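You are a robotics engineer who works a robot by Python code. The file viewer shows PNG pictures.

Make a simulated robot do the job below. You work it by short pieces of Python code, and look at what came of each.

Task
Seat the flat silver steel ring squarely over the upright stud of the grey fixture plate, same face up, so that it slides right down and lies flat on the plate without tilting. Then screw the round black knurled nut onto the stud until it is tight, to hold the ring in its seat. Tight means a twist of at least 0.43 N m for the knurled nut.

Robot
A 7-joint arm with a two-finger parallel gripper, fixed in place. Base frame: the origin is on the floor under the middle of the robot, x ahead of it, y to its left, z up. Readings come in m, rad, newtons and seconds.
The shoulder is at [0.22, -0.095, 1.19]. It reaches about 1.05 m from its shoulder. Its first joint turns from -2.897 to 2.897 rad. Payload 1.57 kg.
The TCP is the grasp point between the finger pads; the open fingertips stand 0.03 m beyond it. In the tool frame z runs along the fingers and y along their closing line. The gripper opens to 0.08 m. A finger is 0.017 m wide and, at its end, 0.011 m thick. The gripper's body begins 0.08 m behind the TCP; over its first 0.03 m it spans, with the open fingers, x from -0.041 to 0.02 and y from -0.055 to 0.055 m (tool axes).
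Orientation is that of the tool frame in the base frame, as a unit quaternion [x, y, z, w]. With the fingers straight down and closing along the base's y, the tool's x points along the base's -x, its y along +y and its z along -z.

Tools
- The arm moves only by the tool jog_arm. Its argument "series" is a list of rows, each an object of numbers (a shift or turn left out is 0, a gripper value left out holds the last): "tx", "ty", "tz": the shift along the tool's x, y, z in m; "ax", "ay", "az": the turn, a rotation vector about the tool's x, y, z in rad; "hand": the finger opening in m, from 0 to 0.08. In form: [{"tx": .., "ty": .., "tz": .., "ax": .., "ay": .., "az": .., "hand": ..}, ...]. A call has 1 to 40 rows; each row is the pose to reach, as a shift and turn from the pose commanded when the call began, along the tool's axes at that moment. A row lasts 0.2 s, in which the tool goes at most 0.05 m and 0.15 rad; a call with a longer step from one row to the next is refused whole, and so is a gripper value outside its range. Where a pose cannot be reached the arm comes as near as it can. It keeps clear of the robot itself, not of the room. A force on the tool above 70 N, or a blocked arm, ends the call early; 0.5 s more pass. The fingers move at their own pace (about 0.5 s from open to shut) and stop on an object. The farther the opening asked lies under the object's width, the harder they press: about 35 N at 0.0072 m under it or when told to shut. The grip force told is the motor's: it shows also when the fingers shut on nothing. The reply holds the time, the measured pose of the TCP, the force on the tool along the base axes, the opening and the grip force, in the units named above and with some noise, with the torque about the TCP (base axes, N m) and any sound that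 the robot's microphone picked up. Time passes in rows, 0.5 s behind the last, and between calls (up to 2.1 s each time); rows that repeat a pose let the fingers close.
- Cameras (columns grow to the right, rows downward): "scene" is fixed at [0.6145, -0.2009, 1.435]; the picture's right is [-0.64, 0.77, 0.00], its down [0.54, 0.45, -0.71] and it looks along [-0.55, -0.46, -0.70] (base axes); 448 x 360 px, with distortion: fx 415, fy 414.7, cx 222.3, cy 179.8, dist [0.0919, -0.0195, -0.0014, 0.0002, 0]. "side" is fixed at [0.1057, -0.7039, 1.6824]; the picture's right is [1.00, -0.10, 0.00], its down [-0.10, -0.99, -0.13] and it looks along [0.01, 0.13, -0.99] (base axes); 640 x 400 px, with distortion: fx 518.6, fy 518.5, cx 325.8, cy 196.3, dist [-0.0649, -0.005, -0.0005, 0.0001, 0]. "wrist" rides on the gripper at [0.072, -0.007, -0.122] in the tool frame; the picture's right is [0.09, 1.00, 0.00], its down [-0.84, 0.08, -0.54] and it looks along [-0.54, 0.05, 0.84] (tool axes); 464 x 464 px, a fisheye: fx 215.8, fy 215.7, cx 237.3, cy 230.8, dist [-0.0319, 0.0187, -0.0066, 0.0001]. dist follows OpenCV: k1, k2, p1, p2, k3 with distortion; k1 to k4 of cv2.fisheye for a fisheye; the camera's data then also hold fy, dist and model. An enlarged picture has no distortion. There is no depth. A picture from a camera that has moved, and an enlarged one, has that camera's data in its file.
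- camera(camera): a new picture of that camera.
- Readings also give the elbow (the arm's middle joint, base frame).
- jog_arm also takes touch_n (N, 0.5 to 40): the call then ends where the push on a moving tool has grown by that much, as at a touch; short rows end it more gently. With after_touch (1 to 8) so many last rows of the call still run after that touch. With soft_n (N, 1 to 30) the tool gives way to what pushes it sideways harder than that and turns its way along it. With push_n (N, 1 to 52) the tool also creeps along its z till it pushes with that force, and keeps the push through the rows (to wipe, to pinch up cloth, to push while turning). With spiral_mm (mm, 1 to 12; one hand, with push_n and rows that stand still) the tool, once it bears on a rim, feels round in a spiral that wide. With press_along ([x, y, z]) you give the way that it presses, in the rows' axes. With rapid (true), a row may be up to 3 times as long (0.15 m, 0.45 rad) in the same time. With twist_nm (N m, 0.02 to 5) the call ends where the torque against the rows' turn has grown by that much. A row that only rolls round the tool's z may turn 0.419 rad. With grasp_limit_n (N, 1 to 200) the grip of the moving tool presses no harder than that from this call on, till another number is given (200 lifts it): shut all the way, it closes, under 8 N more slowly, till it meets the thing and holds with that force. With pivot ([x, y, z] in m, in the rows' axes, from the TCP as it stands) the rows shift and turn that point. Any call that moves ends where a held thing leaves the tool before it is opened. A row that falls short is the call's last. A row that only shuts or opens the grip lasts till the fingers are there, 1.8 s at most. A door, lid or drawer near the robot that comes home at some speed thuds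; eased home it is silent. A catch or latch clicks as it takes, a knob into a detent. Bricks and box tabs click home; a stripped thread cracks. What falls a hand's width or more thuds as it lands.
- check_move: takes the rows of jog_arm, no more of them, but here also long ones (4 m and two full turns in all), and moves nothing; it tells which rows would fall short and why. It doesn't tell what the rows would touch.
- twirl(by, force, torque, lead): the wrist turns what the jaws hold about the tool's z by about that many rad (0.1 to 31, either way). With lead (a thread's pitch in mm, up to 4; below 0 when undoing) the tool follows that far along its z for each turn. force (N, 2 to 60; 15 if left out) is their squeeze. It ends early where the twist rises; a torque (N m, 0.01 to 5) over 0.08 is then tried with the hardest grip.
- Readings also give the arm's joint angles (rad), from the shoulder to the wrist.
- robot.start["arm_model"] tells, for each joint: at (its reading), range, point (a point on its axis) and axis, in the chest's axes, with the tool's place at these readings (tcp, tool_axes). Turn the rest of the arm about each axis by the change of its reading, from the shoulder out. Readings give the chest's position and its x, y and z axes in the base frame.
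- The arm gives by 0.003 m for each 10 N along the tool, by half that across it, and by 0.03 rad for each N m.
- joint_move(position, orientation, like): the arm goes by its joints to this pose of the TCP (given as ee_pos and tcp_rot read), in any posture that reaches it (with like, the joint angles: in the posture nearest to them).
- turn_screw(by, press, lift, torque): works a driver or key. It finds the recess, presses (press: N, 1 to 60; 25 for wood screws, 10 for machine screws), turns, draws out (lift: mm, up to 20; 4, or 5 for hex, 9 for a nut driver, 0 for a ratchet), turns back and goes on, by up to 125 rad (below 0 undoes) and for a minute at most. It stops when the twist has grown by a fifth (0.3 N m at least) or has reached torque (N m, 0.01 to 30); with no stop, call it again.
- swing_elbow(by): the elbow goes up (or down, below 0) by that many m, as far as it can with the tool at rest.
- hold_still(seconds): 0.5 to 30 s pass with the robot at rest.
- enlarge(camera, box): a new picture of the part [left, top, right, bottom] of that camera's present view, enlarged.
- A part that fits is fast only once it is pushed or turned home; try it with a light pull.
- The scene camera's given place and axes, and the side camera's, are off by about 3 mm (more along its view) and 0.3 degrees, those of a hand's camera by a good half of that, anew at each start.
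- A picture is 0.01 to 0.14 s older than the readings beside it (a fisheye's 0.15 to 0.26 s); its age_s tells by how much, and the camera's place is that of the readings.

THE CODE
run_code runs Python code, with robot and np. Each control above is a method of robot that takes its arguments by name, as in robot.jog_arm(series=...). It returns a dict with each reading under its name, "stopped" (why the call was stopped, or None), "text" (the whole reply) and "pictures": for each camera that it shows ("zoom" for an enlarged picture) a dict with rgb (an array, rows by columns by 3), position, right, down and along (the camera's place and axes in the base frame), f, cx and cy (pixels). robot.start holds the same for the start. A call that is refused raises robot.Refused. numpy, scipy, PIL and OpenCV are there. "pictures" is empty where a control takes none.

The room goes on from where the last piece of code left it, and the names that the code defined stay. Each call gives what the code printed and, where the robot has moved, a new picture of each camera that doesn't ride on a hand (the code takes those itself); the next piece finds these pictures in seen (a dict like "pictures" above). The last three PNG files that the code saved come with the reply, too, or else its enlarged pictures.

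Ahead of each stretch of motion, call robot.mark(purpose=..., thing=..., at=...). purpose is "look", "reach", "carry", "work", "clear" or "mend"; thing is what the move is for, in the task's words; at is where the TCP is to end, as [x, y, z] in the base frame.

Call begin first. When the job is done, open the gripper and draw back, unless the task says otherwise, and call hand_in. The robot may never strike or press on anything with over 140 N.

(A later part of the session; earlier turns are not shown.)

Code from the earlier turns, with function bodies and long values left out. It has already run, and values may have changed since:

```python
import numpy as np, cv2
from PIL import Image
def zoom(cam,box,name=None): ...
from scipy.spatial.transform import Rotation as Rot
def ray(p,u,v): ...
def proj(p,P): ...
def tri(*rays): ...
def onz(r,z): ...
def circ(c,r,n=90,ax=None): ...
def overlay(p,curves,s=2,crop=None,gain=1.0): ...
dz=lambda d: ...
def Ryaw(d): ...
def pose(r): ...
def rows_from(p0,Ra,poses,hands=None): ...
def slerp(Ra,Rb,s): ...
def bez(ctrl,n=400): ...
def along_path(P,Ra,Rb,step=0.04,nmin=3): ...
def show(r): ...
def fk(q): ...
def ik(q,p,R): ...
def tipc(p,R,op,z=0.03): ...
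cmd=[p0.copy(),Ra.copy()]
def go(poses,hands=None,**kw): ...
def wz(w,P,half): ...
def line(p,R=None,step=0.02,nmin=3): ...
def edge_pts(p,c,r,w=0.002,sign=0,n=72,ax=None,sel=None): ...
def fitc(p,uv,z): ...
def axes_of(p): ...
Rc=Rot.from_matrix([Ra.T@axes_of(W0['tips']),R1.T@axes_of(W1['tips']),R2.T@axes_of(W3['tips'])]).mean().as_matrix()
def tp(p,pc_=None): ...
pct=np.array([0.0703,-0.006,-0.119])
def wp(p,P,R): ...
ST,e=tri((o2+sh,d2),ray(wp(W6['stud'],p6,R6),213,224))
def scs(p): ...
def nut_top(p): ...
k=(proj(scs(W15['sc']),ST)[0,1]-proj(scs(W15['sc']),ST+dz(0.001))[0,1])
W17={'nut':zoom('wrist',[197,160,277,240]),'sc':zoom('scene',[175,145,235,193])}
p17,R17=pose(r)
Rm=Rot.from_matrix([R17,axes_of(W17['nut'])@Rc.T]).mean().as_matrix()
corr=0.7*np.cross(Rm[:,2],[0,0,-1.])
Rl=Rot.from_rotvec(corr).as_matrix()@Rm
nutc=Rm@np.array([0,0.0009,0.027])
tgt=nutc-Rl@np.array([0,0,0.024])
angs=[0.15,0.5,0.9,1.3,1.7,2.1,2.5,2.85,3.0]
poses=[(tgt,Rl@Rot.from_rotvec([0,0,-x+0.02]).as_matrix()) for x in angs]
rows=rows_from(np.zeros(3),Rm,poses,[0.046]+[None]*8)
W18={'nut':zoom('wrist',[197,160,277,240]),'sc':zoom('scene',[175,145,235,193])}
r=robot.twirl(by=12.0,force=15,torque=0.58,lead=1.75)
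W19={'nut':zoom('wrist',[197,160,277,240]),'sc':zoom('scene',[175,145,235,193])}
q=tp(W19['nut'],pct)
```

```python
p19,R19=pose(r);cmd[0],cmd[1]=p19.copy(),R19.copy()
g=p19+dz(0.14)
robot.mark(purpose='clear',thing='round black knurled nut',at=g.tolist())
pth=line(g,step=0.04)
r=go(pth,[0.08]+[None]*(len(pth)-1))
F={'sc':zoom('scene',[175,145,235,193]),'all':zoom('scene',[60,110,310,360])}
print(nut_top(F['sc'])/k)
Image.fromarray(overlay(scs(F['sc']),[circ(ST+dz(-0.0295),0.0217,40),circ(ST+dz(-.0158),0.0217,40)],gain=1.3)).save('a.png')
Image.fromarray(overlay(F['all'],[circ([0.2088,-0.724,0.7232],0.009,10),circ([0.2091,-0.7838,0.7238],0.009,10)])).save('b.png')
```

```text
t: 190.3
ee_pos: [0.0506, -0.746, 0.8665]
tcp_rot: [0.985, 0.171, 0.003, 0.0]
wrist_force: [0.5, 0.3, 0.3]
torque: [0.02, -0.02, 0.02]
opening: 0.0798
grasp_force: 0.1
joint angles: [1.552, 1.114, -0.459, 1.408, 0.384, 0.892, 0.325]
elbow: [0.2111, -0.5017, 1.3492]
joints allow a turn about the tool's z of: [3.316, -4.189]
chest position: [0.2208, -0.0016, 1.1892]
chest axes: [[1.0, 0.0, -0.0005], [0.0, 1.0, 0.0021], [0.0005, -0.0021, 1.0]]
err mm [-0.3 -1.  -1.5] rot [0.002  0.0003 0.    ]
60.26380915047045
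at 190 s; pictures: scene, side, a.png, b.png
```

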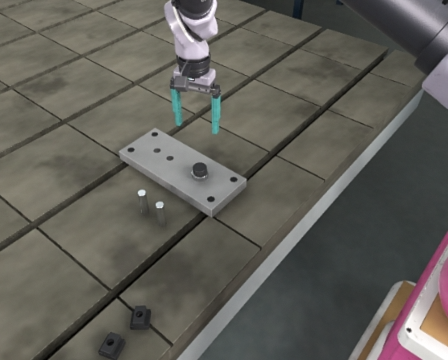

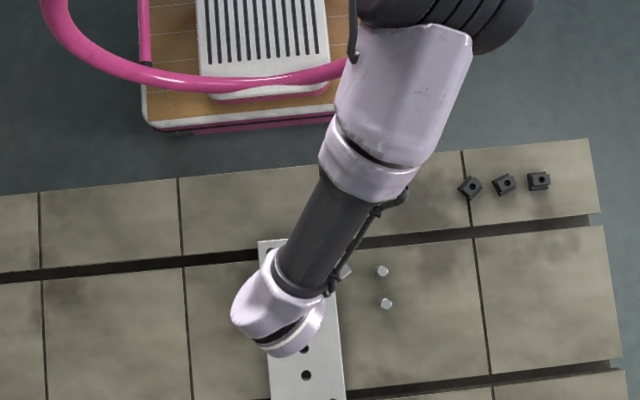

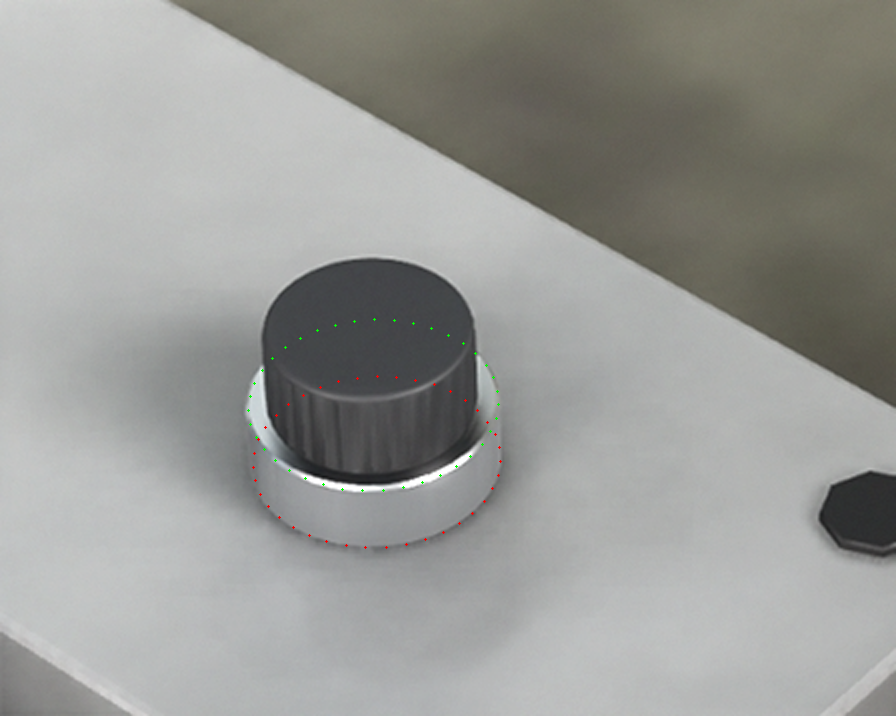

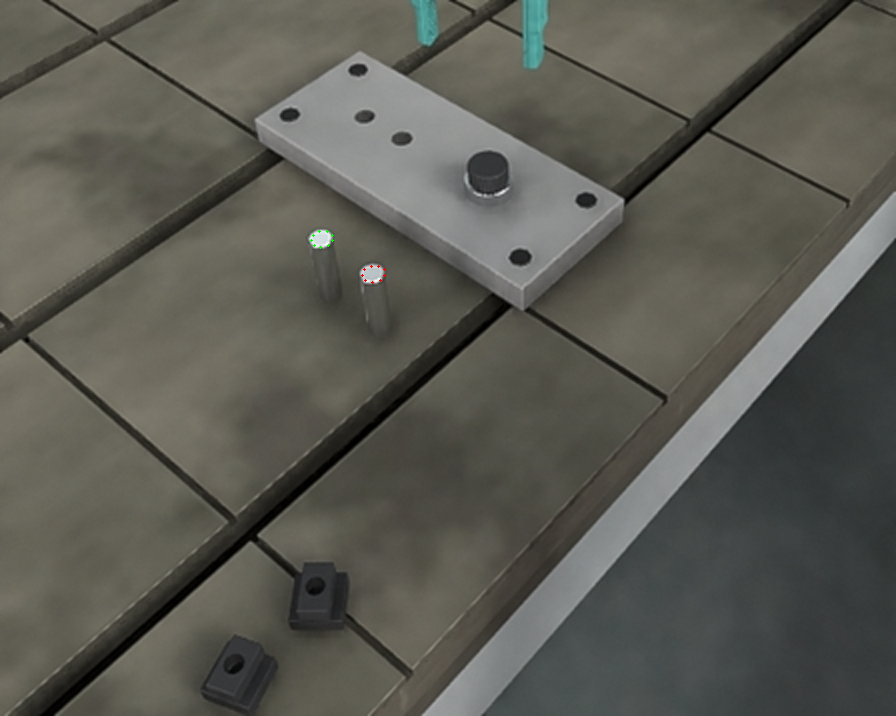

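Request:
hand_in()

```text
Handed in.
```

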